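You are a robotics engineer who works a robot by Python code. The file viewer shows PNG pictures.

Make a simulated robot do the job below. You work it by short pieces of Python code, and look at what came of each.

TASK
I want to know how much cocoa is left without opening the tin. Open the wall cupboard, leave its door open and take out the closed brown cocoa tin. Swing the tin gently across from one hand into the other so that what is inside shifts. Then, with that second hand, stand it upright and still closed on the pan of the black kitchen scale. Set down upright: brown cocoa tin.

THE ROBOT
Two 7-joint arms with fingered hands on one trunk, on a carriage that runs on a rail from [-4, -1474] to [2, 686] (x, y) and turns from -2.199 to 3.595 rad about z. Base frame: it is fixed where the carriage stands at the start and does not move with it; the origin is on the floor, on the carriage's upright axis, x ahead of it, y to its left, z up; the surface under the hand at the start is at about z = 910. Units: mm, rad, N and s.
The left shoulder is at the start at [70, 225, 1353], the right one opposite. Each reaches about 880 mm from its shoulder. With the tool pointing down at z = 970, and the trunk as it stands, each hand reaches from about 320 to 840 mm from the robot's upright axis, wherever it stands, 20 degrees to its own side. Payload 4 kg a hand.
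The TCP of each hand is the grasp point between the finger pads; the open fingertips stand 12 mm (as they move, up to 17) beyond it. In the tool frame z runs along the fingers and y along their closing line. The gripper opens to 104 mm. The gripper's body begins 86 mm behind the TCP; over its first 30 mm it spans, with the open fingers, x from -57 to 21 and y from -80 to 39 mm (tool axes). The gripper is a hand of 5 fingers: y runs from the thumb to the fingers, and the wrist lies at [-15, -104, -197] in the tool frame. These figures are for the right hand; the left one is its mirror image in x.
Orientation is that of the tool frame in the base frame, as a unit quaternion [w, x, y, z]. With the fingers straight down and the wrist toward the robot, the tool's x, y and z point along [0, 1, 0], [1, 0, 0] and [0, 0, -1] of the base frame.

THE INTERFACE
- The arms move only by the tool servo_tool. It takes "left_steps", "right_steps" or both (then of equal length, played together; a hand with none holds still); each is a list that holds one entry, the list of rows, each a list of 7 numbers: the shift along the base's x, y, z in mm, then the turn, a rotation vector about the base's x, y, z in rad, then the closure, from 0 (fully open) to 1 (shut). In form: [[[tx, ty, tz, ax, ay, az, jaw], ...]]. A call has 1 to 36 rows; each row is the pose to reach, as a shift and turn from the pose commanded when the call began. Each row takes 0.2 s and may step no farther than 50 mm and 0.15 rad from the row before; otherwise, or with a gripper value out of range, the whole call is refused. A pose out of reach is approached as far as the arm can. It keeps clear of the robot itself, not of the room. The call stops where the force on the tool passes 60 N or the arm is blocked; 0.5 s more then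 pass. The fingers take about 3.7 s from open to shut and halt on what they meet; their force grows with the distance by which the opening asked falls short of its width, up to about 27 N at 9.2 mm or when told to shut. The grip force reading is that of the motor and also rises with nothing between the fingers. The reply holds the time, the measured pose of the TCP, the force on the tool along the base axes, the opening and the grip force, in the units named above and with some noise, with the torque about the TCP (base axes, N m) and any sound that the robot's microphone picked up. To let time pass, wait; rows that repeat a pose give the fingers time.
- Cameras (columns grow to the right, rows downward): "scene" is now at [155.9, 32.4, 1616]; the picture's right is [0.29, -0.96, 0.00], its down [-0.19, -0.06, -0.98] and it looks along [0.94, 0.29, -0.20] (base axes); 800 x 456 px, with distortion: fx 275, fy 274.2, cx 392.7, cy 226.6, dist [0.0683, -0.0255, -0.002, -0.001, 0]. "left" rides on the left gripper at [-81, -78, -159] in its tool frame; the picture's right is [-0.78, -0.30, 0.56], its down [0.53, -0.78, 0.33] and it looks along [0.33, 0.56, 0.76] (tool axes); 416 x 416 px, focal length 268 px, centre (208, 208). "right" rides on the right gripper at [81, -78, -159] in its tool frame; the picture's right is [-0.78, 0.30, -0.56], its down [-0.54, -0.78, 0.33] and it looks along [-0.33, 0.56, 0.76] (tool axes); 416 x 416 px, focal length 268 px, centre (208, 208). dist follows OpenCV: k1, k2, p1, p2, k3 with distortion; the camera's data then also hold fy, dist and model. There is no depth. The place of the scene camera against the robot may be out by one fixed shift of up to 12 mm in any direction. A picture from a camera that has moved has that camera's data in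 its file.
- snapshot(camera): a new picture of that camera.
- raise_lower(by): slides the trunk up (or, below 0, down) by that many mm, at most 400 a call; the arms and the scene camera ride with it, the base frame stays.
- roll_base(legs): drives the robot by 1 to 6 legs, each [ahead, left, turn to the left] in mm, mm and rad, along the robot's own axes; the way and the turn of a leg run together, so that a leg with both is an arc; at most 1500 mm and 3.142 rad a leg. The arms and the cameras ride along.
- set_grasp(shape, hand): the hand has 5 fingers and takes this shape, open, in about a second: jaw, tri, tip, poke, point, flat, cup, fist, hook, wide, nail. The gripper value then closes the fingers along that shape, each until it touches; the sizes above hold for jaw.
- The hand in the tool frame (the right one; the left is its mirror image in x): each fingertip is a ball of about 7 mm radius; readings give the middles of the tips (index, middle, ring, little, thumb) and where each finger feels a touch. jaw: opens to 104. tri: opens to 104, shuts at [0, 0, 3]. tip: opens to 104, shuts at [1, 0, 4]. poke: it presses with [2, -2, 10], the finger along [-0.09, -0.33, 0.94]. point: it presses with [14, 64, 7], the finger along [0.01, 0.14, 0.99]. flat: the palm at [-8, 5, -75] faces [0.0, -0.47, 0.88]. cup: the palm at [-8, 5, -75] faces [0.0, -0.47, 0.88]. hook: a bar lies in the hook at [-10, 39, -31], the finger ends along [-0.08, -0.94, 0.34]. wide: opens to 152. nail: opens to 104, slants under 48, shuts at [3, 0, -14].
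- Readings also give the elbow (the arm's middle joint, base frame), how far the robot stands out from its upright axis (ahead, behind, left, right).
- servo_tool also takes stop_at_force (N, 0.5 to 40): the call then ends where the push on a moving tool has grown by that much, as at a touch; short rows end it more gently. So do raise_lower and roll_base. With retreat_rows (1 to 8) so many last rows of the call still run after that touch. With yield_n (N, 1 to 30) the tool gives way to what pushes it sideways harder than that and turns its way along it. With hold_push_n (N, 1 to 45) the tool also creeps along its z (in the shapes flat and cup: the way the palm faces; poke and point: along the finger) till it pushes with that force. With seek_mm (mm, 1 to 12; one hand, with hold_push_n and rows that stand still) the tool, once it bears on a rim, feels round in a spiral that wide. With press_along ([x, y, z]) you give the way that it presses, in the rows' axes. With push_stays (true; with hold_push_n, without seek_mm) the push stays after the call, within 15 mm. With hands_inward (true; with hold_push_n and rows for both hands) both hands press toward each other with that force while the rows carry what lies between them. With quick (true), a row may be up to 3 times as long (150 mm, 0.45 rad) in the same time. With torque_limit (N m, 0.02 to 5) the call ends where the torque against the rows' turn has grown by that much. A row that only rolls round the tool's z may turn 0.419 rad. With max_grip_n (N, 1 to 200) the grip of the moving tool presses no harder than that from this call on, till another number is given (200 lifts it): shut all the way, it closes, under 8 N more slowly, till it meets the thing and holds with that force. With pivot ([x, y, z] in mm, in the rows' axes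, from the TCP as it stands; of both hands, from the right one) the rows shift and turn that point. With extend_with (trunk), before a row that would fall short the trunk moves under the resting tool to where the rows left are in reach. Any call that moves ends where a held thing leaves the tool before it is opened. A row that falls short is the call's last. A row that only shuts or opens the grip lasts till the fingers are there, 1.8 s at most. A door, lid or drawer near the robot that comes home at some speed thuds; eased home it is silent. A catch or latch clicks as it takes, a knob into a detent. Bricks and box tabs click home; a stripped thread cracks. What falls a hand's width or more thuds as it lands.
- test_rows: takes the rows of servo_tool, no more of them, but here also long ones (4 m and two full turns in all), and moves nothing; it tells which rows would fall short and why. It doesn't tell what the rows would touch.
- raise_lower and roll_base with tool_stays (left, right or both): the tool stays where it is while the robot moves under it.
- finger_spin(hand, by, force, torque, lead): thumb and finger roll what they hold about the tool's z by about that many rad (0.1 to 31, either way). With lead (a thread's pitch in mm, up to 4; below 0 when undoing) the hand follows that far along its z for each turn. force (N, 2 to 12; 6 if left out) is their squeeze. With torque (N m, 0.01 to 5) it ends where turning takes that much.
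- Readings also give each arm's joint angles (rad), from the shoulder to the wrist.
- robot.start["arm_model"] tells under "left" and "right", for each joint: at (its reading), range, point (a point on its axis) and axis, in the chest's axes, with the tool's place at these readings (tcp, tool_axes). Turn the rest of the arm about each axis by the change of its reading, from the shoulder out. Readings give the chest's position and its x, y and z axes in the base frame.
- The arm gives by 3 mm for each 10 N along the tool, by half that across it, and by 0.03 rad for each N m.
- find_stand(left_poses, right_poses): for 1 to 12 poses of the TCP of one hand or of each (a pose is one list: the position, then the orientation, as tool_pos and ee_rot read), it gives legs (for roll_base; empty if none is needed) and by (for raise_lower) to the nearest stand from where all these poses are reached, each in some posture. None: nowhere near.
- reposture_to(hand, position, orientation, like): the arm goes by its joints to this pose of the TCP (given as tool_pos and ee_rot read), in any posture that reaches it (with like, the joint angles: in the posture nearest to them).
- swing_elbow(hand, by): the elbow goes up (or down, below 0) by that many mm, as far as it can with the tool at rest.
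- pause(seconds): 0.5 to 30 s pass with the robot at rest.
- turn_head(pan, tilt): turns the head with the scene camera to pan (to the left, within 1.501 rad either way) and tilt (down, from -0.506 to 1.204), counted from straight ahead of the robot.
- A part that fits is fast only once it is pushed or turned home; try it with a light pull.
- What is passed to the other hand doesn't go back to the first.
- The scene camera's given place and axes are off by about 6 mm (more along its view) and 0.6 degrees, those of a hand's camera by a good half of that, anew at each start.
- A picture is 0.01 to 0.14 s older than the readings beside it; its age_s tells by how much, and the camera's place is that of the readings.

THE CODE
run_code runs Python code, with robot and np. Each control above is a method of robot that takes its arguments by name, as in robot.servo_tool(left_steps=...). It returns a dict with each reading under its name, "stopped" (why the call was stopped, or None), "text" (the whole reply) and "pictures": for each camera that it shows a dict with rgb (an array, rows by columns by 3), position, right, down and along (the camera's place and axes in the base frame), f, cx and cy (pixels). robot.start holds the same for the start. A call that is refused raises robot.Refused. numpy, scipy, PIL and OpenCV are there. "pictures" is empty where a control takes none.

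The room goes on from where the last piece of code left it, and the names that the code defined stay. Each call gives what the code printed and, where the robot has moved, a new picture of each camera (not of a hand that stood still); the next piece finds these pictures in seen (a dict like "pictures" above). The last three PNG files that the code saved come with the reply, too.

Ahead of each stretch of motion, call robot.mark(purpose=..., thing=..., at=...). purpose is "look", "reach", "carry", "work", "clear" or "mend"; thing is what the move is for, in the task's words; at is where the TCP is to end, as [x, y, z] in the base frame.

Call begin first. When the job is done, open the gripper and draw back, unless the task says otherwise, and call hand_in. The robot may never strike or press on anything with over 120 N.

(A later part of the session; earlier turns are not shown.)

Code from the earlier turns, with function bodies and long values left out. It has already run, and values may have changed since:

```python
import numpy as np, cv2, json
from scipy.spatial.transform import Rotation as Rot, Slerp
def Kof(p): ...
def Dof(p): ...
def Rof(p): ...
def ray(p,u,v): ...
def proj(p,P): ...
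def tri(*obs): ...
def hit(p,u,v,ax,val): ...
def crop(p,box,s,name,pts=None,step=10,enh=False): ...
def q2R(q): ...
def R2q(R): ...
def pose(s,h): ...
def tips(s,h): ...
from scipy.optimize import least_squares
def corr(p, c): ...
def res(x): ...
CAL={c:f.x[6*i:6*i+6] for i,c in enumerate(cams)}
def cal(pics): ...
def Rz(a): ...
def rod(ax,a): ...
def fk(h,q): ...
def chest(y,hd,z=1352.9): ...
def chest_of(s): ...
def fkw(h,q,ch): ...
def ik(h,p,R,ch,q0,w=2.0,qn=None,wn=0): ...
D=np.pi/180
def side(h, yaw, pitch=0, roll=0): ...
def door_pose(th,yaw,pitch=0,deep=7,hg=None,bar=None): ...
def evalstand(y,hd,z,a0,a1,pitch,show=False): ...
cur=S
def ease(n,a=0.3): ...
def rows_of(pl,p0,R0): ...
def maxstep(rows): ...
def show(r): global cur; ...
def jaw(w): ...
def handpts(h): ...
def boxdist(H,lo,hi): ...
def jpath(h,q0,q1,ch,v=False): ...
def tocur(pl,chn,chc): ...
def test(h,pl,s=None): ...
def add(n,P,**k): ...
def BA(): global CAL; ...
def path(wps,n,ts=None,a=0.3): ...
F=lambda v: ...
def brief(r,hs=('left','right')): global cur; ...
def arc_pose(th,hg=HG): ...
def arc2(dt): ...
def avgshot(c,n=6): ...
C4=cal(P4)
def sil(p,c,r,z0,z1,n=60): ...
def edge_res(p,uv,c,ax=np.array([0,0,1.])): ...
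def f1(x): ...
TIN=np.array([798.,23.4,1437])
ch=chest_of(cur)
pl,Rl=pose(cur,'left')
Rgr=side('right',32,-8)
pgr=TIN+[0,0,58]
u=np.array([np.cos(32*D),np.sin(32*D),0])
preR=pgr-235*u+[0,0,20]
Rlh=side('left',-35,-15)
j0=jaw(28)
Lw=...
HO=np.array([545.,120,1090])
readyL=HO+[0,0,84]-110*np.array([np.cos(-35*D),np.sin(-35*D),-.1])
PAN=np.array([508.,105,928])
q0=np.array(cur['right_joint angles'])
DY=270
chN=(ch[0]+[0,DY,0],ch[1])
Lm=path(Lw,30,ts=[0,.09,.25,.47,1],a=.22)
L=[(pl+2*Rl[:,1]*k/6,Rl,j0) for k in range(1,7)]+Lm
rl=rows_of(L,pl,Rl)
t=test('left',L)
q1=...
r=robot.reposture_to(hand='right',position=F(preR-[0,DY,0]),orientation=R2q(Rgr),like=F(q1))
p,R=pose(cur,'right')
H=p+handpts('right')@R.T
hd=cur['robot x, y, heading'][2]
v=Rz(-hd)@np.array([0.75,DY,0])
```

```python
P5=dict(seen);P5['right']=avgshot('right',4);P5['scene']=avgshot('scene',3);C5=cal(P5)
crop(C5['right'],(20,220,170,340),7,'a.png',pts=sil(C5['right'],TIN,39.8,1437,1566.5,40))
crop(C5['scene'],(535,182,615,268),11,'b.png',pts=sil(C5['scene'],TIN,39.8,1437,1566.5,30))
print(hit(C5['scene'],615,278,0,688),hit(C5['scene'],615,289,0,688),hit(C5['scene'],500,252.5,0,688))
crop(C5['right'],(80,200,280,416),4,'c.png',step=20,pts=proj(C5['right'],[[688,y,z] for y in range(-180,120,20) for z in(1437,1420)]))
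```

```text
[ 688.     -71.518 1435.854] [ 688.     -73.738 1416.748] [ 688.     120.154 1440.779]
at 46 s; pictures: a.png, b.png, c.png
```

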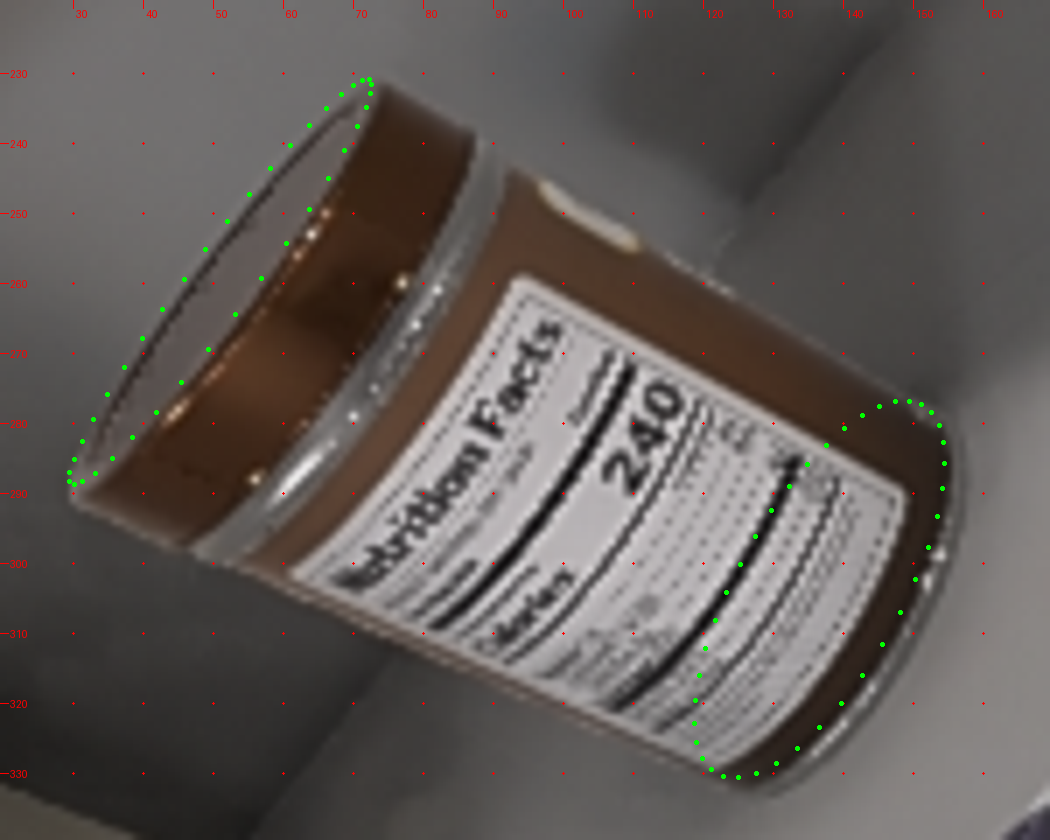

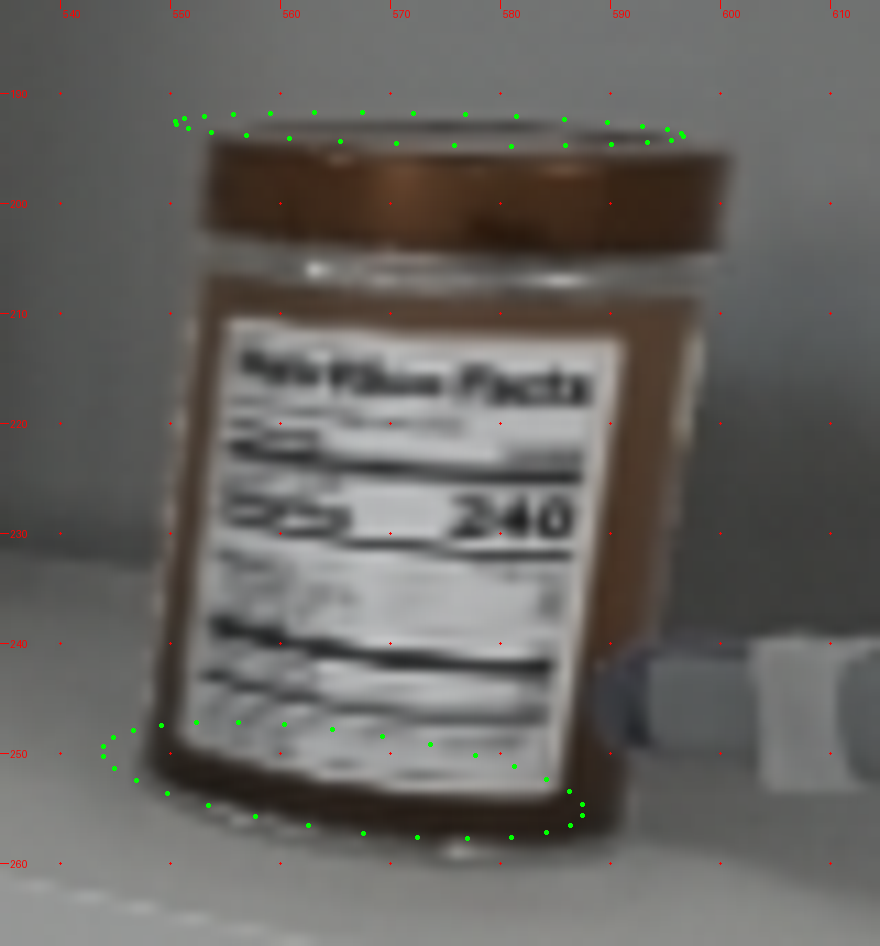

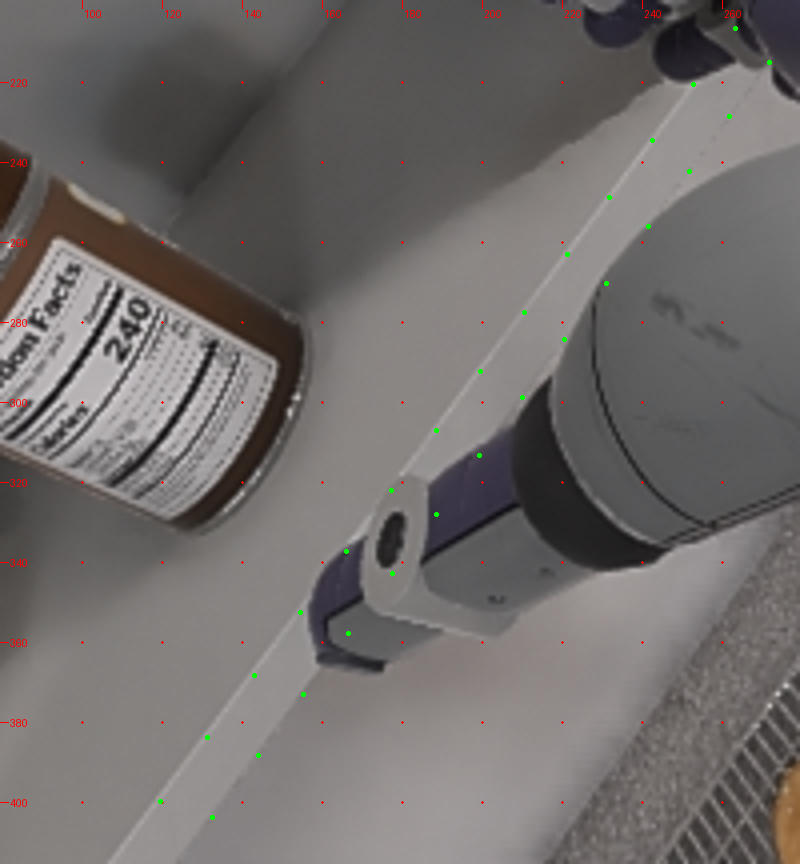

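```python
s4,s5,r5=C4['scene'],C5['scene'],C5['right']
E=[(s4,(441.6,230)),(s4,(442.3,205)),(s4,(470,230)),(s4,(471.7,203)),(s5,(551.7,212)),(s5,(548.2,243)),(s5,(598.7,212)),(s5,(594.3,235)),
   (r5,(60,303.2)),(r5,(110,325.7)),(r5,(97,245.2)),(r5,(135,268))]
def ring_res(p,uv,c,r,z):
    a=np.linspace(0,2*np.pi,720);U=proj(p,np.c_[c[0]+r*np.cos(a),c[1]+r*np.sin(a),np.full(720,z)])
    return np.linalg.norm(U-uv,axis=1).min()
def f2(x):
    c=[x[0],x[1],1437];return [(edge_res(p,uv,c)-x[2])/(np.linalg.norm(p['position']-c)/400) for p,uv in E]
f=least_squares(f2,[790,18,40]);print(f.x,f.fun)
tx,ty,TR=f.x
def cylhit(p,uv,c,r):
    o,d=ray(p,*uv);oo=o[:2]-c[:2];a=d[:2]@d[:2];b=oo@d[:2];t=(-b-np.sqrt(b*b-a*(oo@oo-r*r)))/a;return o+t*d
print('bottom',cylhit(r5,(148.5,314),f.x,TR),cylhit(s5,(570,259.5),f.x,TR),cylhit(s4,(455.5,238),f.x,TR))
print('top',cylhit(r5,(55,265),f.x,TR),cylhit(s5,(577,195.7),f.x,TR))
print('lid low',cylhit(r5,(70,274),f.x,TR),cylhit(s5,(577,204.6),f.x,TR))
print('label corners',tri((s5,591.3,212.3),(r5,93.5,258.3)),tri((s5,585.2,253.8),(r5,149,289.7)))
TIN=np.array([tx,ty,1437.])
pr,Rr=pose(cur,'right')
pgr=TIN+[0,0,58]+4*u
Rp=path([(pr,Rr,0),(pgr-90*u+[0,0,8],Rgr,0),(pgr,Rgr,0)],16,a=.4)
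print(pgr,test('right',Rp))
```

```text
[777.992  14.841  38.269] [-1.137 -0.971  1.374  1.644 -0.854 -0.953  1.654  0.87   0.969  1.11  -1.233 -1.72 ]
bottom [ 740.461    7.357 1442.07 ] [ 741.655    2.832 1438.44 ] [ 746.443   -6.821 1439.024]
top [ 740.744    6.057 1567.532] [ 740.955    5.208 1566.309]
lid low [ 740.488    7.222 1549.542] [ 741.489    3.348 1549.266]
label corners (array([ 745.962,  -18.635, 1537.369]), [1.7, 1.7]) (array([ 755.662,  -16.204, 1453.058]), [2.4, 2.4])
[ 781.384   16.96  1495.   ] every row is in reach
at 48 s; pictures: scene
```

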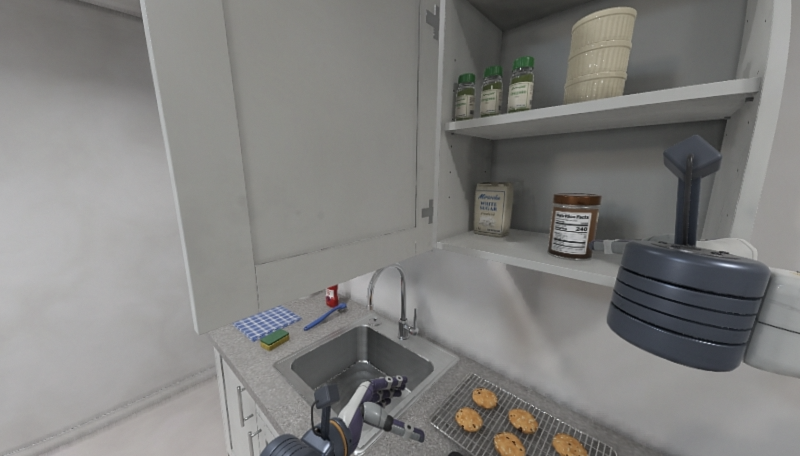

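```python
TIN=np.array([784.,17.5,1437]);pgr=TIN+[0,0,58]+4*u
Rp=path([(pr,Rr,0),(pgr-85*u+[0,0,8],Rgr,0)],9,a=.4)
rr=rows_of(Rp,pr,Rr);print(maxstep(rr))
robot.mark(purpose="reach",thing="brown cocoa tin",at=F(pgr))
brief(robot.servo_tool(right_steps=rr),['right'])
```

```text
(np.float64(22.0), np.float64(0.001))
t: 51.2
right_tool_pos: [715.3, -25.8, 1502.8]
right_ee_rot: [-0.181, 0.727, 0.209, 0.629]
right_force: [-0.1, -1.5, -1.4]
right_wrist_torque: [0.0, -0.01, 0.02]
right_gripper_width: 103.6
right_finger_force: 0.1
right_shape: jaw
right_fingertips: [[5.5, 57.7, 3.4], [-11.2, 59.3, 4.1], [-27.7, 59.0, -0.3], [-43.3, 56.7, -18.8], [-0.6, -58.8, 1.8]]
right_joint angles: [1.883, 0.473, -1.51, 1.6, 0.377, -1.721, 2.878]
right_elbow: [485.9, -357.1, 1447.9]
right joints allow a turn about the tool's z of: [1.745, -2.618]
trunk travel left (down, up): [-848.0, 92.0]
robot x, y, heading: [0.1, -188.9, 0.451]
chest position: [-1.1, -187.7, 1352.4]
stopped: None
at 52 s; pictures: scene, right
```

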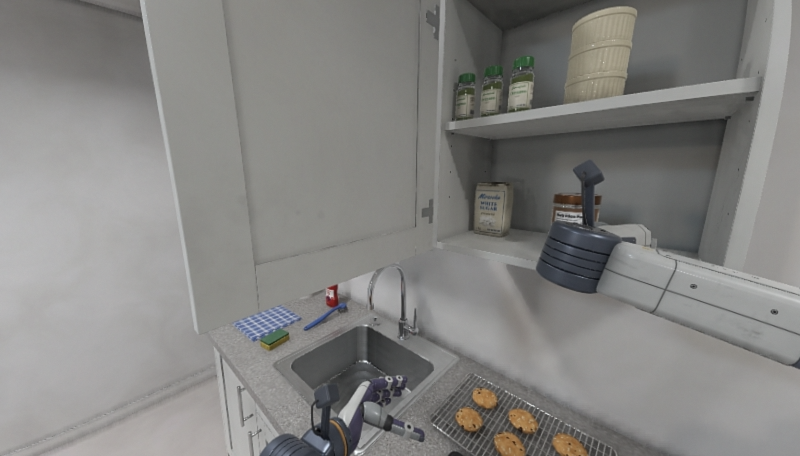

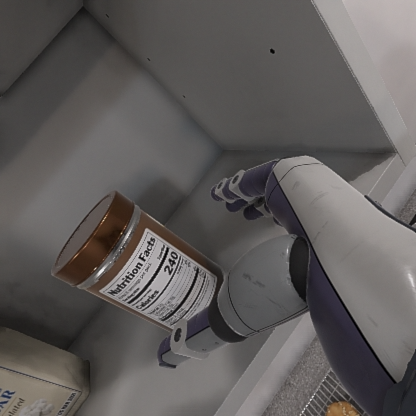

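```python
P6=dict(seen);C6=cal(P6);r6=C6['right']
crop(r6,(45,180,235,345),6,'a.png',pts=sil(r6,TIN,39,1437,1566.5,40),enh=(20,170))
```

```text
at 52 s; pictures: a.png
```

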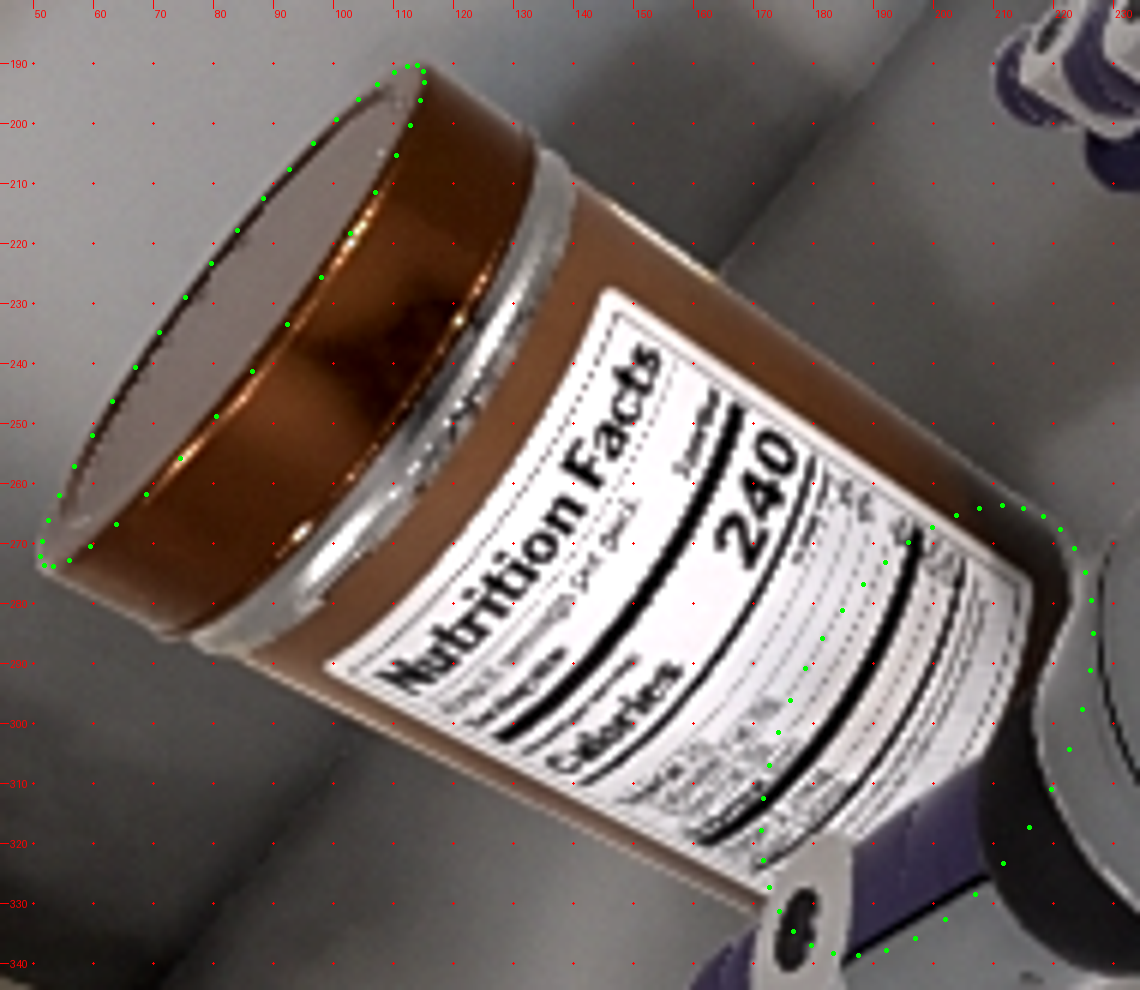

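```python
E6=[(r6,(90,291.3)),(r6,(165,327.7)),(r6,(145,211.7)),(r6,(200,254.5))]
Eall=E+E6
for EE in(Eall,E[8:]+E6):
    f=least_squares(lambda x:[(edge_res(p,uv,[x[0],x[1],1437])-x[2])/(np.linalg.norm(p['position']-[x[0],x[1],1500])/400) for p,uv in EE],[784,17,39]);print(f.x,f.fun)
print(tri((r6,146,227),(r5,93.5,258.3)),tri((r6,216.5,276.3),(r5,149,289.7)),tri((r6,98.5,290.5),(r5,61,301.5)))
print(cylhit(r6,(146,227),TIN,39),cylhit(r6,(216.5,276.3),TIN,39),cylhit(r6,(98.5,290.5),TIN,39))
```

```text
[782.507  16.713  38.193] [-0.672 -0.503  1.233  1.507 -1.27  -1.371  2.48   1.681  1.495  1.645 -0.55  -1.068  0.19  -0.914  1.238 -2.578]
[778.007  15.905  37.413] [ 0.939  1.089  0.662  0.145 -0.109 -1.21   1.63  -2.172]
(array([ 754.471,  -15.006, 1536.695]), [0.0, 0.0]) (array([ 756.752,  -14.162, 1454.218]), [0.3, 0.3]) (array([ 748.446,   41.293, 1536.973]), [0.5, 0.5])
[ 761.42   -14.299 1534.373] [ 760.923  -13.94  1451.419] [ 754.923   43.491 1535.164]
at 52 s; pictures: none, as the robot has not moved
```

```python
TIN=np.array([780.5,16.3,1437.5]);TR=38;pgr=TIN+[0,0,58]+4*u
pr,Rr=pose(cur,'right')
fut=path([(pr,Rr,0),(pgr,Rgr,0)],4)+path([(pgr,Rgr,0),([610,-70,1520],side('right',40,-8),0),([600,-150,1330],side('right',55,-8),0),([570,-20,1130],side('right',75,-8),0),(HO+[0,0,58],side('right',85,-8),0)],30)
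print(test('right',fut))
```

```text
every row is in reach
at 54 s; pictures: scene
```

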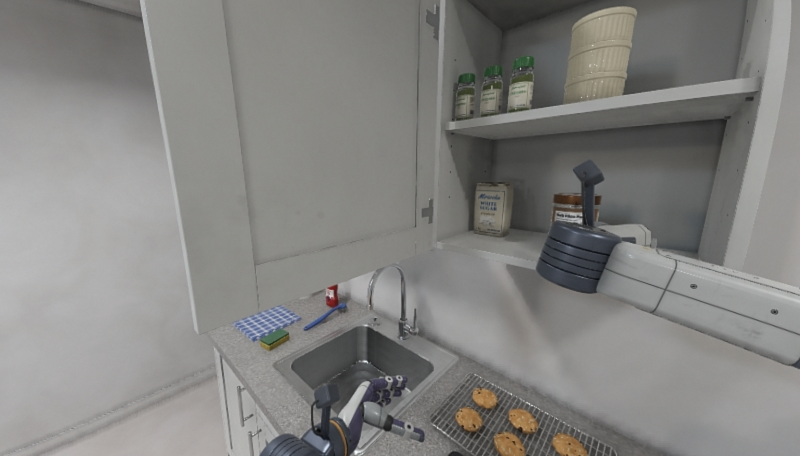

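```python
Rp=path([(pr,Rr,0),(pgr,Rgr,0)],8,a=.45)
Rp+=[(pgr,Rgr,.2),(pgr,Rgr,1)]
rr=rows_of(Rp,pr,Rr);print(maxstep(rr),pgr)
robot.mark(purpose="reach",thing="brown cocoa tin",at=F(pgr))
brief(robot.servo_tool(right_steps=rr,max_grip_n=16),['right'])
```

```text
(np.float64(15.1), np.float64(0.001)) [ 783.892   18.42  1495.5  ]
t: 58.9
right_tool_pos: [784.7, 19.9, 1493.7]
right_ee_rot: [-0.179, 0.725, 0.208, 0.632]
right_force: [0.1, 0.7, -0.4]
right_mean force: [0.04, -0.17, 0.03]
right_wrist_torque: [-0.09, -0.07, 0.06]
right_gripper_width: 72.9
right_finger_force: 15.9
right_shape: jaw
right_fingertips: [[6.1, 43.8, 4.7], [-11.1, 43.9, 3.0], [-27.6, 45.2, -0.2], [-43.6, 41.7, -11.9], [0.0, -42.4, 3.0]]
right_touch: [[6.0, 39.0, -0.6], [-11.9, 39.1, 2.8], [-27.6, 39.4, 1.7], [-43.3, 37.5, -10.6], [-0.3, -36.6, -0.6]]
right_joint angles: [1.758, 0.305, -1.398, 1.225, 0.22, -1.522, 2.775]
right_elbow: [488.5, -295.7, 1416.3]
right joints allow a turn about the tool's z of: [1.745, -2.967]
trunk travel left (down, up): [-848.0, 92.0]
robot x, y, heading: [0.1, -188.9, 0.451]
chest position: [-0.6, -187.7, 1352.7]
stopped: None
at 59 s; pictures: scene, right
```

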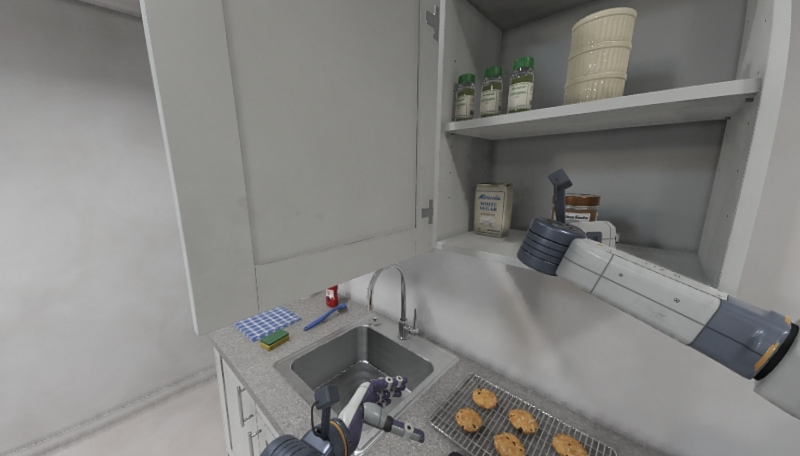

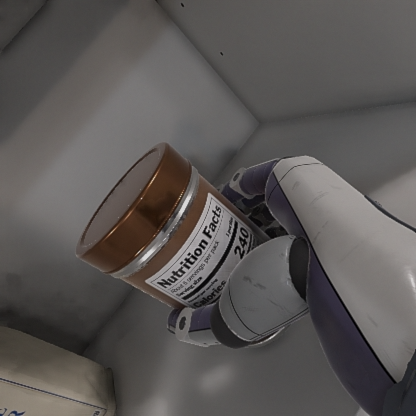

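```python
P7=dict(seen);C7=cal(P7);r7=C7['right'];S7=cur
crop(r7,(65,130,285,345),5,'a.png',pts=sil(r7,TIN,38.3,1437.5,1566.5,40),enh=(20,170))
pr,Rr=pose(cur,'right')
SW0=np.array([585.,-190,1300]);RSW0=side('right',55,-8)
outw=[(pr,Rr,1),(pr+[-4,-2,20],Rr,1),([625,-70,1516],side('right',38,-8),1),([585,-130,1440],side('right',48,-8),1),(SW0,RSW0,1)]
Rp=path(outw,26,ts=[0,.08,.46,.68,1],a=.3)
rr=rows_of(Rp,pr,Rr);print(maxstep(rr),test('right',Rp))
for p,R,j in Rp:
    H=p+handpts('right')@R.T
    print(p.round(),round(boxdist(np.array([p]),[688,-195,1420],[1010,305,1437+58])),round(boxdist(H,[688,-195,1420],[1010,-178,2100])),round(boxdist(H,[688,-195,1420],[1010,305,1437])))
```

```text
(np.float64(29.7), np.float64(0.046)) right hand would fall short: row 21, 22, 23, 24, 25, 26 (row 21: joint 4 at its end (1 is at the shoulder); short by 8.0 mm and 0.0 rad; the last pose is in reach with the trunk moved by 50.0 mm; with extend_with the robot looks for a place from which the rows are in reach)
[ 785.   20. 1495.] 0 86 0
[ 784.   20. 1500.] 5 86 4
[ 783.   19. 1507.] 12 85 11
[ 781.   18. 1514.] 19 84 17
[ 776.   16. 1514.] 19 81 18
[ 763.   10. 1515.] 20 75 18
[ 744.    0. 1515.] 20 66 19
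[ 719.  -12. 1515.] 20 53 19
[ 693.  -25. 1516.] 21 49 20
[ 667.  -40. 1516.] 30 54 20
[ 644.  -54. 1516.] 48 67 20
[ 627.  -68. 1516.] 64 56 23
[ 615.  -81. 1512.] 75 48 28
[ 603.  -95. 1497.] 85 45 33
[ 593. -109. 1476.] 95 42 41
[ 586. -122. 1453.] 102 41 52
[ 585. -134. 1433.] 103 38 42
[ 585. -145. 1414.] 103 37 37
[ 585. -155. 1394.] 106 36 36
[ 585. -164. 1373.] 113 43 43
[ 585. -172. 1354.] 123 57 57
[ 585. -179. 1336.] 133 72 72
[ 585. -184. 1321.] 143 86 86
[ 585. -187. 1309.] 151 97 97
[ 585. -189. 1302.] 156 104 104
[ 585. -190. 1300.] 158 106 106
at 62 s; pictures: scene, a.png
```

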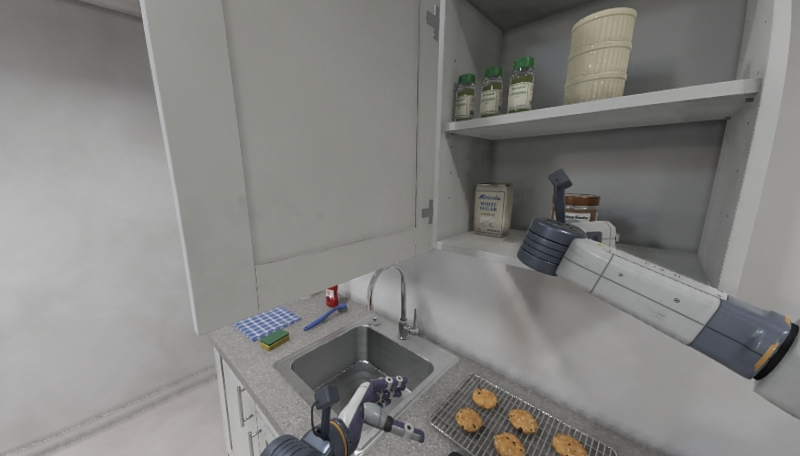

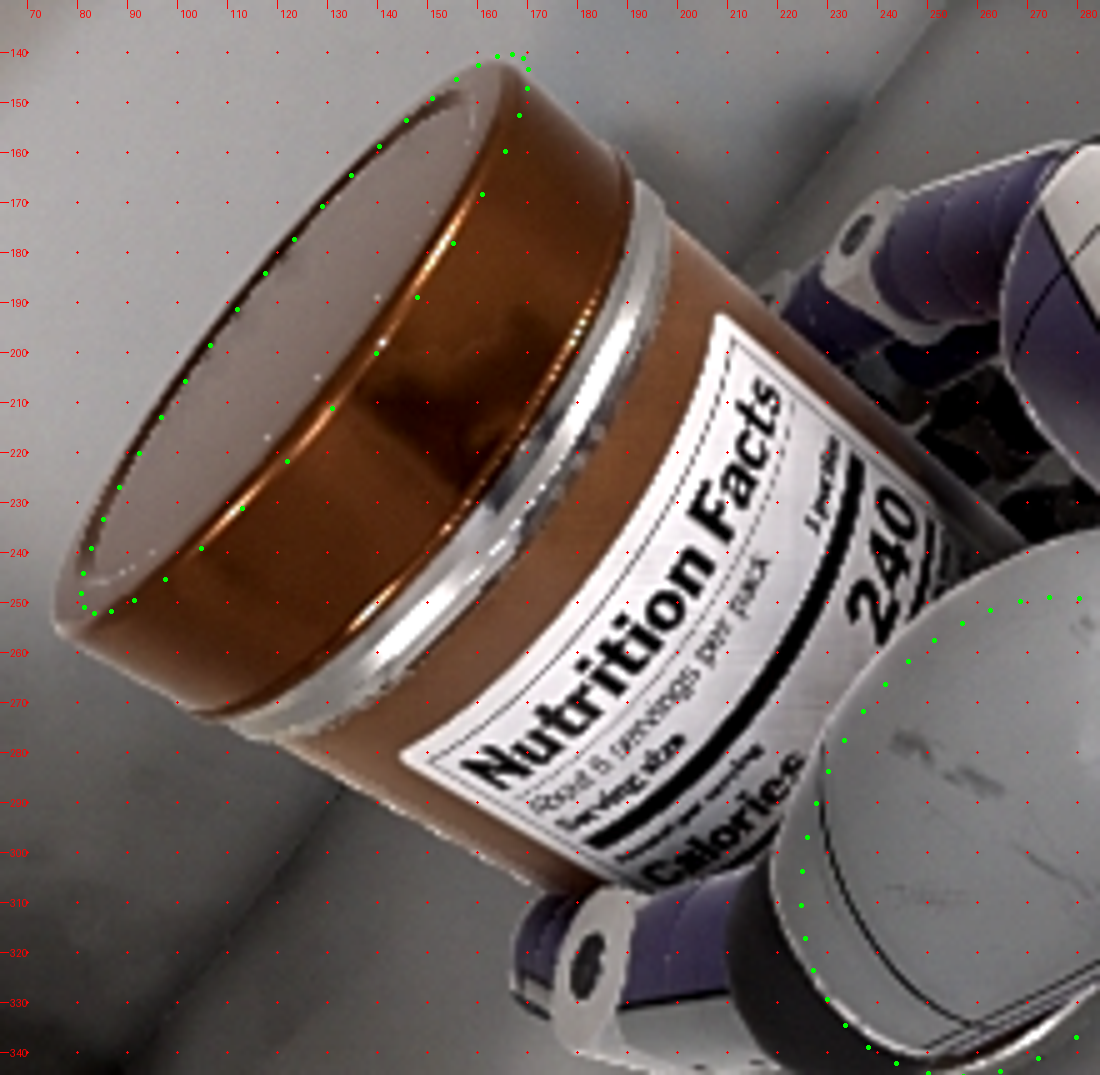

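```python
tinT=Rr.T@(TIN+[-1.3,2.1,0]-pr); axT=Rr.T@[0,0,1.];print(tinT,axT)
SW0=np.array([620.,-160,1240]);RSW0=side('right',62,-8)
outw=[(pr,Rr,1),(pr+[-4,-2,20],Rr,1),([628,-62,1516],side('right',40,-8),1),([598,-100,1430],side('right',52,-8),1),(SW0,RSW0,1)]
Rp=path(outw,26,ts=[0,.08,.42,.64,1],a=.3)
rr=rows_of(Rp,pr,Rr);print(maxstep(rr),test('right',Rp))
def Rx(a): return Rot.from_rotvec([a,0,0]).as_matrix()
sw=[([615,-130,1190],Rx(-40*D)@side('right',66,-8),1),([605,0,1130],Rx(20*D)@side('right',78,-8),1),([590,85,1145],side('right',85,-8),1),(HO+[0,0,57],side('right',85,-8),1)]
print(test('right',Rp+[(np.array(a,float),b,c) for a,b,c in sw]))
ch=chest_of(cur);q=np.array(cur['right_joint angles'])
for p,R,j in Rp[::2]+sw:
    p=np.array(p,float);H=p+handpts('right')@R.T;q,e=ik('right',p,R,ch,q)
    print(p.round(),round(boxdist(np.array([p]),[688,-195,1420],[1010,305,1437+58])),round(boxdist(H,[688,-195,1420],[1010,-178,2100])),round(boxdist(H,[688,-195,1420],[1010,305,1437])),q,round(e,1),fkw('right',q,ch)[2][3].round())
```

```text
[-56.412  -1.817   2.308] [ 0.991  0.003 -0.137]
(np.float64(32.9), np.float64(0.054)) every row is in reach
every row is in reach
[ 785.   20. 1495.] 0 86 0 [ 1.76   0.303 -1.398  1.219  0.221 -1.52   2.772] 0.0 [ 488. -295. 1418.]
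[ 783.   19. 1507.] 12 85 11 [ 1.778  0.298 -1.389  1.207  0.233 -1.521  2.753] 0.0 [ 486. -293. 1424.]
[ 775.   15. 1514.] 19 81 18 [ 1.789  0.313 -1.383  1.245  0.242 -1.547  2.745] 0.0 [ 486. -299. 1428.]
[ 736.   -3. 1515.] 20 62 19 [ 1.792  0.399 -1.365  1.463  0.266 -1.659  2.755] 0.0 [ 491. -328. 1427.]
[ 678.  -31. 1516.] 23 51 20 [ 1.799  0.508 -1.328  1.746  0.315 -1.797  2.767] 0.0 [ 492. -365. 1427.]
[ 632.  -58. 1516.] 59 65 21 [ 1.804  0.599 -1.281  1.957  0.376 -1.872  2.771] 0.0 [ 491. -397. 1426.]
[ 612.  -77. 1498.] 76 55 22 [ 1.766  0.702 -1.255  2.108  0.407 -1.835  2.783] 0.0 [ 488. -430. 1412.]
[ 600.  -93. 1450.] 88 54 41 [ 1.666  0.847 -1.271  2.269  0.374 -1.714  2.831] 0.0 [ 479. -475. 1381.]
[ 598. -110. 1404.] 91 43 21 [ 1.563  0.982 -1.314  2.359  0.291 -1.566  2.877] 0.0 [ 462. -517. 1356.]
[ 600. -126. 1356.] 109 52 46 [ 1.451  1.108 -1.376  2.405  0.159 -1.402  2.938] 0.0 [ 440. -554. 1336.]
[ 605. -141. 1306.] 141 93 92 [ 1.286  1.202 -1.391  2.4   -0.009 -1.243  3.002] 0.0 [ 417. -581. 1316.]
[ 613. -153. 1266.] 171 132 132 [ 0.959  1.232 -1.182  2.358 -0.149 -1.117  3.002] 0.1 [ 396. -596. 1284.]
[ 619. -159. 1243.] 190 155 155 [ 0.766  1.226 -1.044  2.32  -0.223 -1.045  3.002] 0.0 [ 384. -601. 1265.]
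[ 615. -130. 1190.] 241 141 141 [ 1.049  1.053 -1.209  2.268  0.182 -1.338  2.203] 0.0 [ 431. -547. 1267.]
[ 605.    0. 1130.] 302 297 270 [ 0.115  0.172 -0.291  1.77  -0.234 -0.153  2.176] 0.1 [ 235. -383. 1021.]
[ 590.   85. 1145.] 292 283 241 [ 0.4    0.269 -0.574  1.779 -0.059 -0.561  1.974] 0.0 [ 325. -370. 1055.]
[ 545.  120. 1147.] 308 326 249 [ 0.351  0.139 -0.604  1.812 -0.2   -0.627  1.974] 0.0 [ 294. -336. 1041.]
at 64 s; pictures: scene
```

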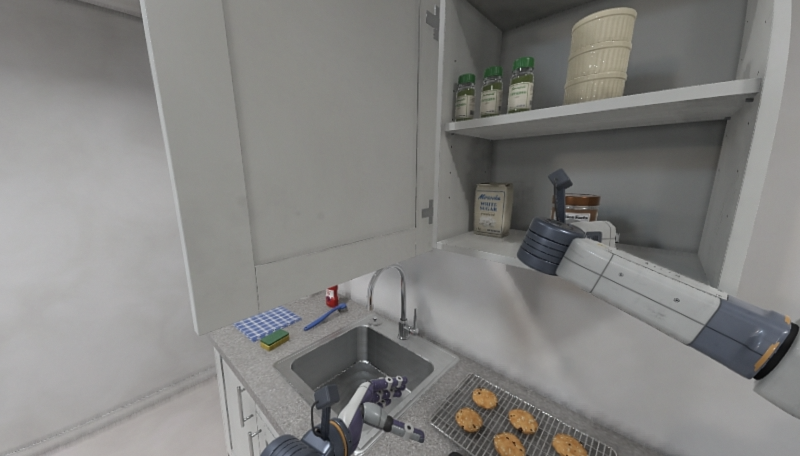

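```python
robot.mark(purpose="carry",thing="brown cocoa tin",at=F(SW0))
r=robot.servo_tool(right_steps=rr);brief(r,['right'])
if r['stopped'] is None:
    robot.mark(purpose="look",thing="brown cocoa tin and black kitchen scale",at=F(SW0))
    brief(robot.turn_head(pan=-0.1,tilt=0.65))
```

```text
t: 70.7
right_tool_pos: [618.5, -160.6, 1239.7]
right_ee_rot: [-0.337, 0.649, 0.387, 0.561]
right_force: [-0.2, 0.2, -3.3]
right_wrist_torque: [0.01, -0.02, 0.0]
right_gripper_width: 71.1
right_finger_force: 15.6
right_shape: jaw
right_fingertips: [[6.1, 43.8, 4.7], [-11.1, 43.9, 3.0], [-27.6, 45.2, -0.2], [-42.7, 42.9, -13.0], [-1.4, -41.8, 3.1]]
right_touch: [[5.7, 38.8, -0.1], [-10.5, 39.8, 3.1], [-28.2, 39.6, 0.7], -, [-1.1, -36.7, -1.9]]
right_joint angles: [0.649, 1.203, -0.918, 2.321, -0.216, -1.035, 2.951]
right_elbow: [380.0, -599.9, 1251.6]
right joints allow a turn about the tool's z of: [1.745, -1.047]
trunk travel left (down, up): [-848.0, 92.0]
robot x, y, heading: [0.1, -188.9, 0.451]
chest position: [-0.3, -187.2, 1351.7]
stopped: None
t: 72.3
left_tool_pos: [453.5, 183.0, 1185.3]
left_ee_rot: [0.581, 0.24, 0.757, -0.181]
left_force: [-0.4, -0.4, -0.2]
left_wrist_torque: [0.01, 0.02, -0.01]
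left_gripper_width: 97.6
left_finger_force: 0.1
left_shape: jaw
left_fingertips: [[-5.8, 56.9, 3.7], [10.6, 58.9, 4.5], [28.2, 59.8, 0.9], [42.4, 56.7, -19.1], [-0.4, -58.7, 2.1]]
left_joint angles: [0.129, 0.209, -0.024, 2.182, 0.536, -0.942, 1.213]
left_elbow: [-9.4, 136.0, 1025.9]
right_tool_pos: [618.4, -160.3, 1239.7]
right_ee_rot: [-0.338, 0.649, 0.387, 0.561]
right_force: [0.7, 0.3, -2.8]
right_wrist_torque: [-0.01, 0.03, -0.02]
right_gripper_width: 70.7
right_finger_force: 16.3
right_shape: jaw
right_fingertips: [[6.1, 43.8, 4.2], [-11.1, 43.9, 3.0], [-27.6, 45.2, -0.2], [-42.7, 42.9, -13.0], [1.3, -41.8, 2.7]]
right_touch: [[6.5, 40.1, 0.2], [-10.9, 39.4, 3.4], [-28.0, 40.1, 0.7], -, [1.1, -37.4, 0.2]]
right_joint angles: [0.651, 1.203, -0.92, 2.321, -0.215, -1.037, 2.951]
right_elbow: [380.0, -599.9, 1251.6]
trunk travel left (down, up): [-848.0, 92.0]
robot x, y, heading: [0.1, -188.9, 0.451]
chest position: [-0.2, -187.1, 1351.7]
stopped: None
at 73 s; pictures: scene, right
```

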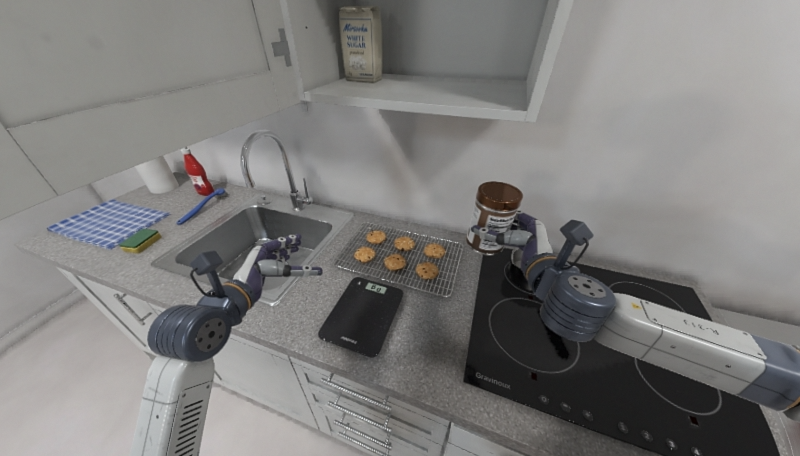

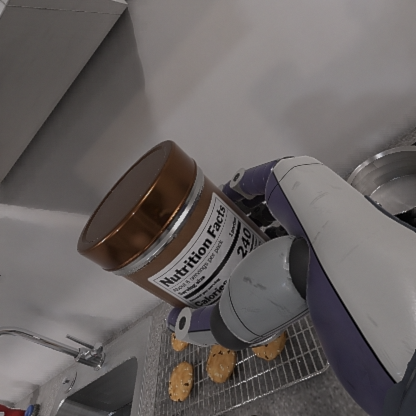

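```python
P8=dict(seen);S8=cur
r=robot.snapshot(camera='right');print(r['text']);P8b=r['pictures']['right']
C8=cal(P8)
def cyl(p,b,ax,r=38.3,hs=(0,129),n=40):
    e1=np.cross(ax,[1,0,0]);e1/=np.linalg.norm(e1);e2=np.cross(ax,e1);a=np.linspace(0,2*np.pi,n)[:,None]
    return np.vstack([proj(p,b+ax*h+r*(np.cos(a)*e1+np.sin(a)*e2)) for h in hs])
pr,Rr=pose(cur,'right');b=pr+Rr@tinT;ax=Rr@axT
crop(corr(P8b,CAL['right']),(65,130,285,345),5,'a.png',pts=cyl(C8['right'],b,ax),enh=(20,170))
crop(C8['scene'],(455,170,560,270),10,'b.png',pts=np.vstack([cyl(C8['scene'],b,ax),proj(C8['scene'],tips(cur,'right'))]))
crop(C8['scene'],(235,225,415,365),6,'c.png',pts=np.vstack([proj(C8['scene'],tips(cur,'left')),cyl(C8['scene'],PAN,np.array([0,0,1.]),hs=(0,))]),enh=(10,140))
print(np.abs(P8b['rgb'].astype(float)-P8['right']['rgb'])[140:310,70:260].mean())
```

```text
taken
19.45183694530444
at 75 s; pictures: a.png, b.png, c.png
```

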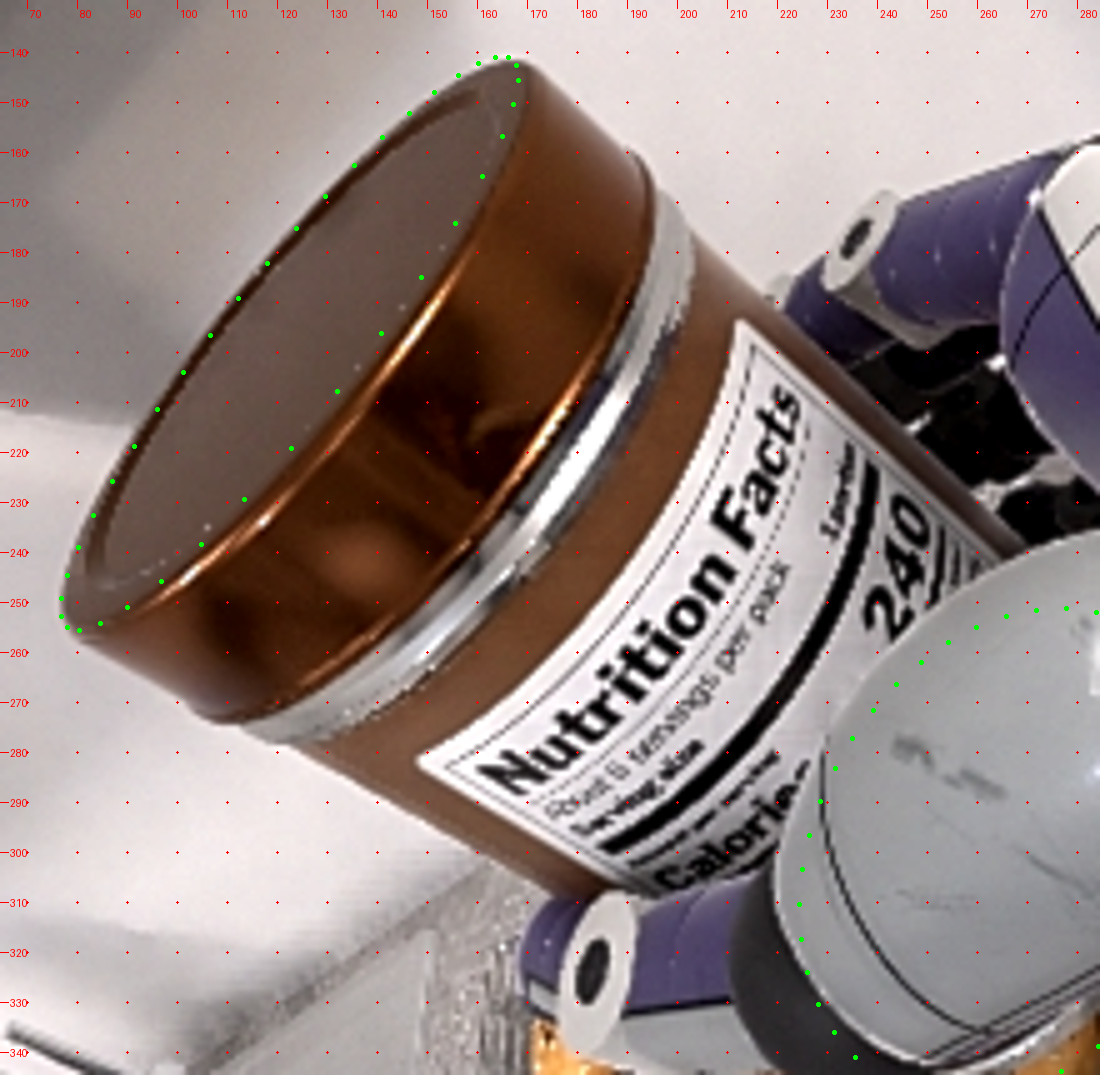

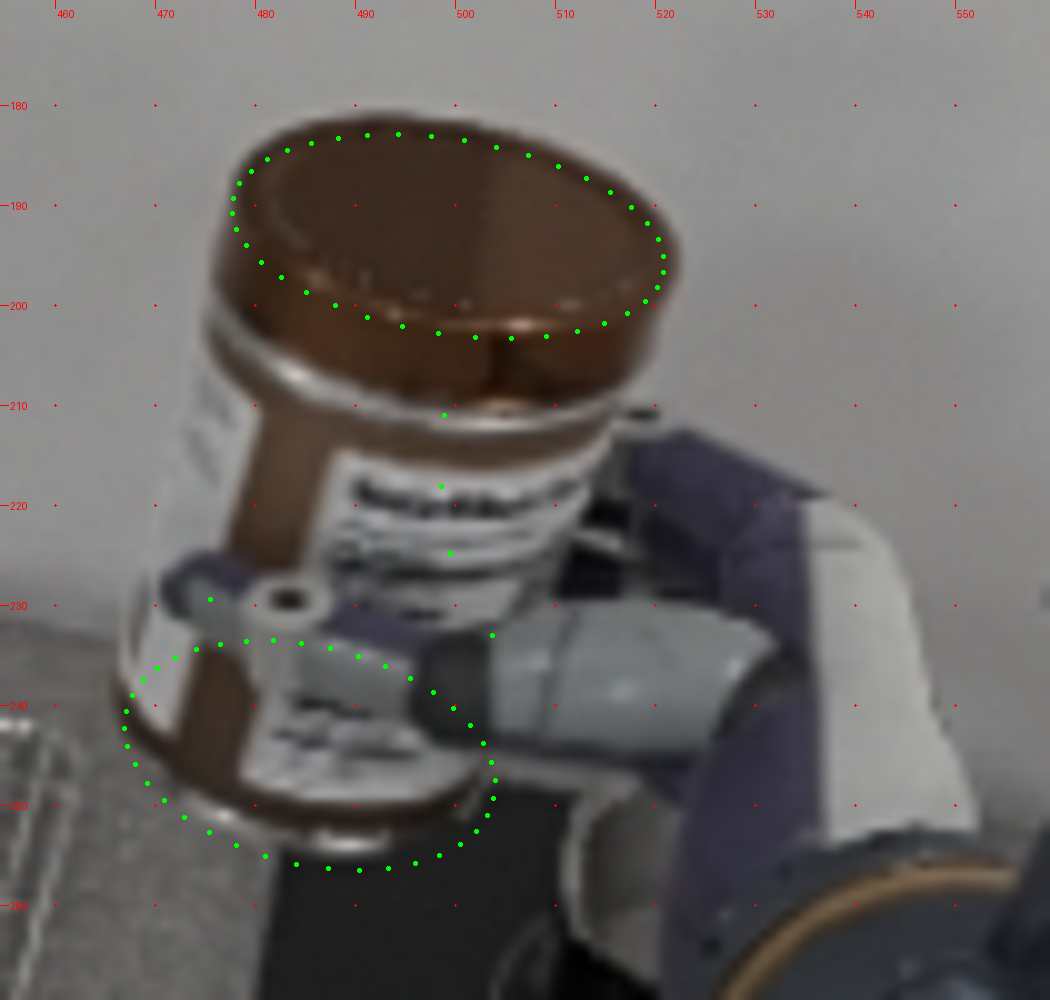

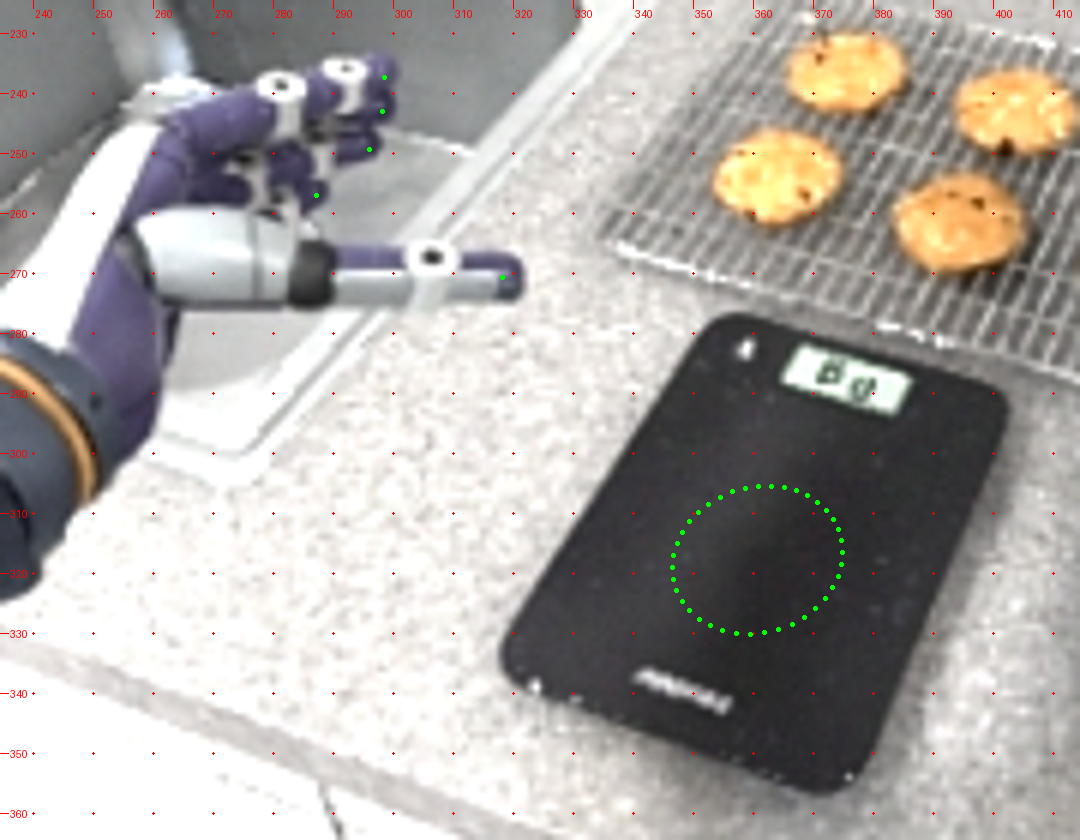

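```python
def spheres(h,c):
    # c: 0 open .. 1 closed on the tin
    out=[]
    def chain(o,cl,rs):
        P=np.array(o,float)*(1-c)+np.array(cl,float)*c
        for i in range(len(P)-1):
            for t in np.linspace(0,1,6): out.append([*(P[i]*(1-t)+P[i+1]*t),rs[i]*(1-t)+rs[i+1]*t])
    for x,dz in((6,0),(-11,0),(-28,-4)):
        chain([(x,20,-72+dz),(x,45,-36+dz),(x,54,-12+dz),(x,59,4+dz)],[(x,20,-72+dz),(x,38,-34+dz),(x,43,-11+dz),(x,44,4+dz)],[11,9,8.5,8])
    chain([(-46,15,-80),(-44,38,-48),(-43,57,-19)],[(-46,15,-80),(-44,32,-45),(-43,43,-13)],[11,9,8])
    chain([(3,-25,-100),(0,-46,-52),(0,-54,-18),(0,-59,2)],[(3,-25,-100),(0,-38,-50),(0,-41,-17),(0,-42,3)],[19,13,10.5,9])
    for x in(5,-17,-40): chain([(x,10,-85),(x*.6-6,-45,-125)],[(x,10,-85),(x*.6-6,-45,-125)],[18,24])
    out+= [[-15,-104,-197,72],[-15,-70,-152,44],[88,-84,-168,30]]
    o=np.array(out)
    if h=='left':o[:,0]*=-1
    return o
def wsph(h,p,R,c):
    o=spheres(h,c);return np.c_[p+o[:,:3]@R.T,o[:,3]]
def gap(A,B):
    d=np.linalg.norm(A[:,None,:3]-B[None,:,:3],axis=2)-A[:,3,None]-B[None,:,3];i=np.unravel_index(d.argmin(),d.shape);return round(d.min(),1),tuple(map(int,i))
tinT=np.array([-57.3,-0.3,2.0]);axT=np.array([.988,0,-.155]);axT/=np.linalg.norm(axT)
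RRh=side('right',85,-9);pRh=HO-RRh@tinT;print(RRh@axT,pRh)
A=wsph('right',pRh,RRh,1);Ao=wsph('right',pRh,RRh,0)
for rel in(105,110,115,120,125):
  for hh,pt in((83,-10),(86,-10),(86,-15)):
    RL=side('left',85-rel,pt);zh=np.array([np.cos((85-rel)*D),np.sin((85-rel)*D),0]);pL=HO+[0,0,hh]+4*zh
    print(rel,hh,pt,'open',gap(A,wsph('left',pL,RL,0)),'shut',gap(A,wsph('left',pL,RL,1)),'R open',gap(Ao,wsph('left',pL,RL,1)),'bodies',gap(A[-21:],wsph('left',pL,RL,1)[-21:]),'fingers',gap(A[:66],wsph('left',pL,RL,1)[:66]))
```

```text
[0.    0.001 1.   ] [ 545.908  126.936 1146.907]
105 83 -10 open (np.float64(-3.8), (69, 79)) shut (np.float64(1.1), (73, 75)) R open (np.float64(2.9), (73, 74)) bodies (np.float64(35.5), (18, 18)) fingers (np.float64(24.8), (17, 35))
105 86 -10 open (np.float64(-1.5), (69, 79)) shut (np.float64(4.0), (73, 75)) R open (np.float64(5.6), (83, 96)) bodies (np.float64(36.0), (18, 18)) fingers (np.float64(25.6), (17, 35))
105 86 -15 open (np.float64(-0.4), (69, 79)) shut (np.float64(6.0), (71, 76)) R open (np.float64(8.7), (73, 74)) bodies (np.float64(38.0), (18, 18)) fingers (np.float64(26.4), (17, 35))
110 83 -10 open (np.float64(-4.4), (69, 80)) shut (np.float64(1.2), (73, 76)) R open (np.float64(3.5), (74, 74)) bodies (np.float64(52.5), (18, 18)) fingers (np.float64(21.3), (17, 35))
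110 86 -10 open (np.float64(-2.1), (69, 80)) shut (np.float64(4.0), (73, 76)) R open (np.float64(6.3), (73, 75)) bodies (np.float64(52.9), (18, 18)) fingers (np.float64(22.2), (17, 35))
110 86 -15 open (np.float64(-1.5), (69, 81)) shut (np.float64(6.0), (71, 77)) R open (np.float64(8.7), (73, 75)) bodies (np.float64(54.5), (18, 18)) fingers (np.float64(23.0), (17, 35))
115 83 -10 open (np.float64(-5.4), (69, 82)) shut (np.float64(1.3), (73, 76)) R open (np.float64(3.9), (74, 75)) bodies (np.float64(69.1), (18, 18)) fingers (np.float64(17.8), (17, 35))
115 86 -10 open (np.float64(-3.0), (69, 82)) shut (np.float64(4.2), (73, 76)) R open (np.float64(6.7), (74, 75)) bodies (np.float64(69.5), (18, 18)) fingers (np.float64(18.8), (17, 35))
115 86 -15 open (np.float64(-2.9), (69, 82)) shut (np.float64(5.7), (71, 77)) R open (np.float64(8.8), (73, 76)) bodies (np.float64(70.8), (18, 18)) fingers (np.float64(19.6), (17, 35))
120 83 -10 open (np.float64(-6.7), (69, 83)) shut (np.float64(1.2), (73, 77)) R open (np.float64(4.3), (74, 75)) bodies (np.float64(85.4), (18, 18)) fingers (np.float64(14.3), (17, 35))
120 86 -10 open (np.float64(-4.3), (69, 83)) shut (np.float64(4.0), (73, 77)) R open (np.float64(7.1), (74, 75)) bodies (np.float64(85.8), (18, 18)) fingers (np.float64(15.3), (17, 35))
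120 86 -15 open (np.float64(-4.4), (69, 83)) shut (np.float64(5.3), (73, 79)) R open (np.float64(9.0), (73, 76)) bodies (np.float64(86.7), (18, 18)) fingers (np.float64(16.1), (17, 35))
125 83 -10 open (np.float64(-7.0), (69, 83)) shut (np.float64(1.2), (73, 79)) R open (np.float64(4.6), (74, 76)) bodies (np.float64(101.2), (18, 18)) fingers (np.float64(10.7), (17, 35))
125 86 -10 open (np.float64(-4.6), (69, 83)) shut (np.float64(4.0), (73, 79)) R open (np.float64(7.3), (74, 76)) bodies (np.float64(101.6), (18, 18)) fingers (np.float64(11.9), (17, 35))
125 86 -15 open (np.float64(-4.7), (69, 83)) shut (np.float64(4.9), (73, 80)) R open (np.float64(8.8), (73, 77)) bodies (np.float64(102.3), (18, 18)) fingers (np.float64(12.7), (17, 35))
at 75 s; pictures: none, as the robot has not moved
```

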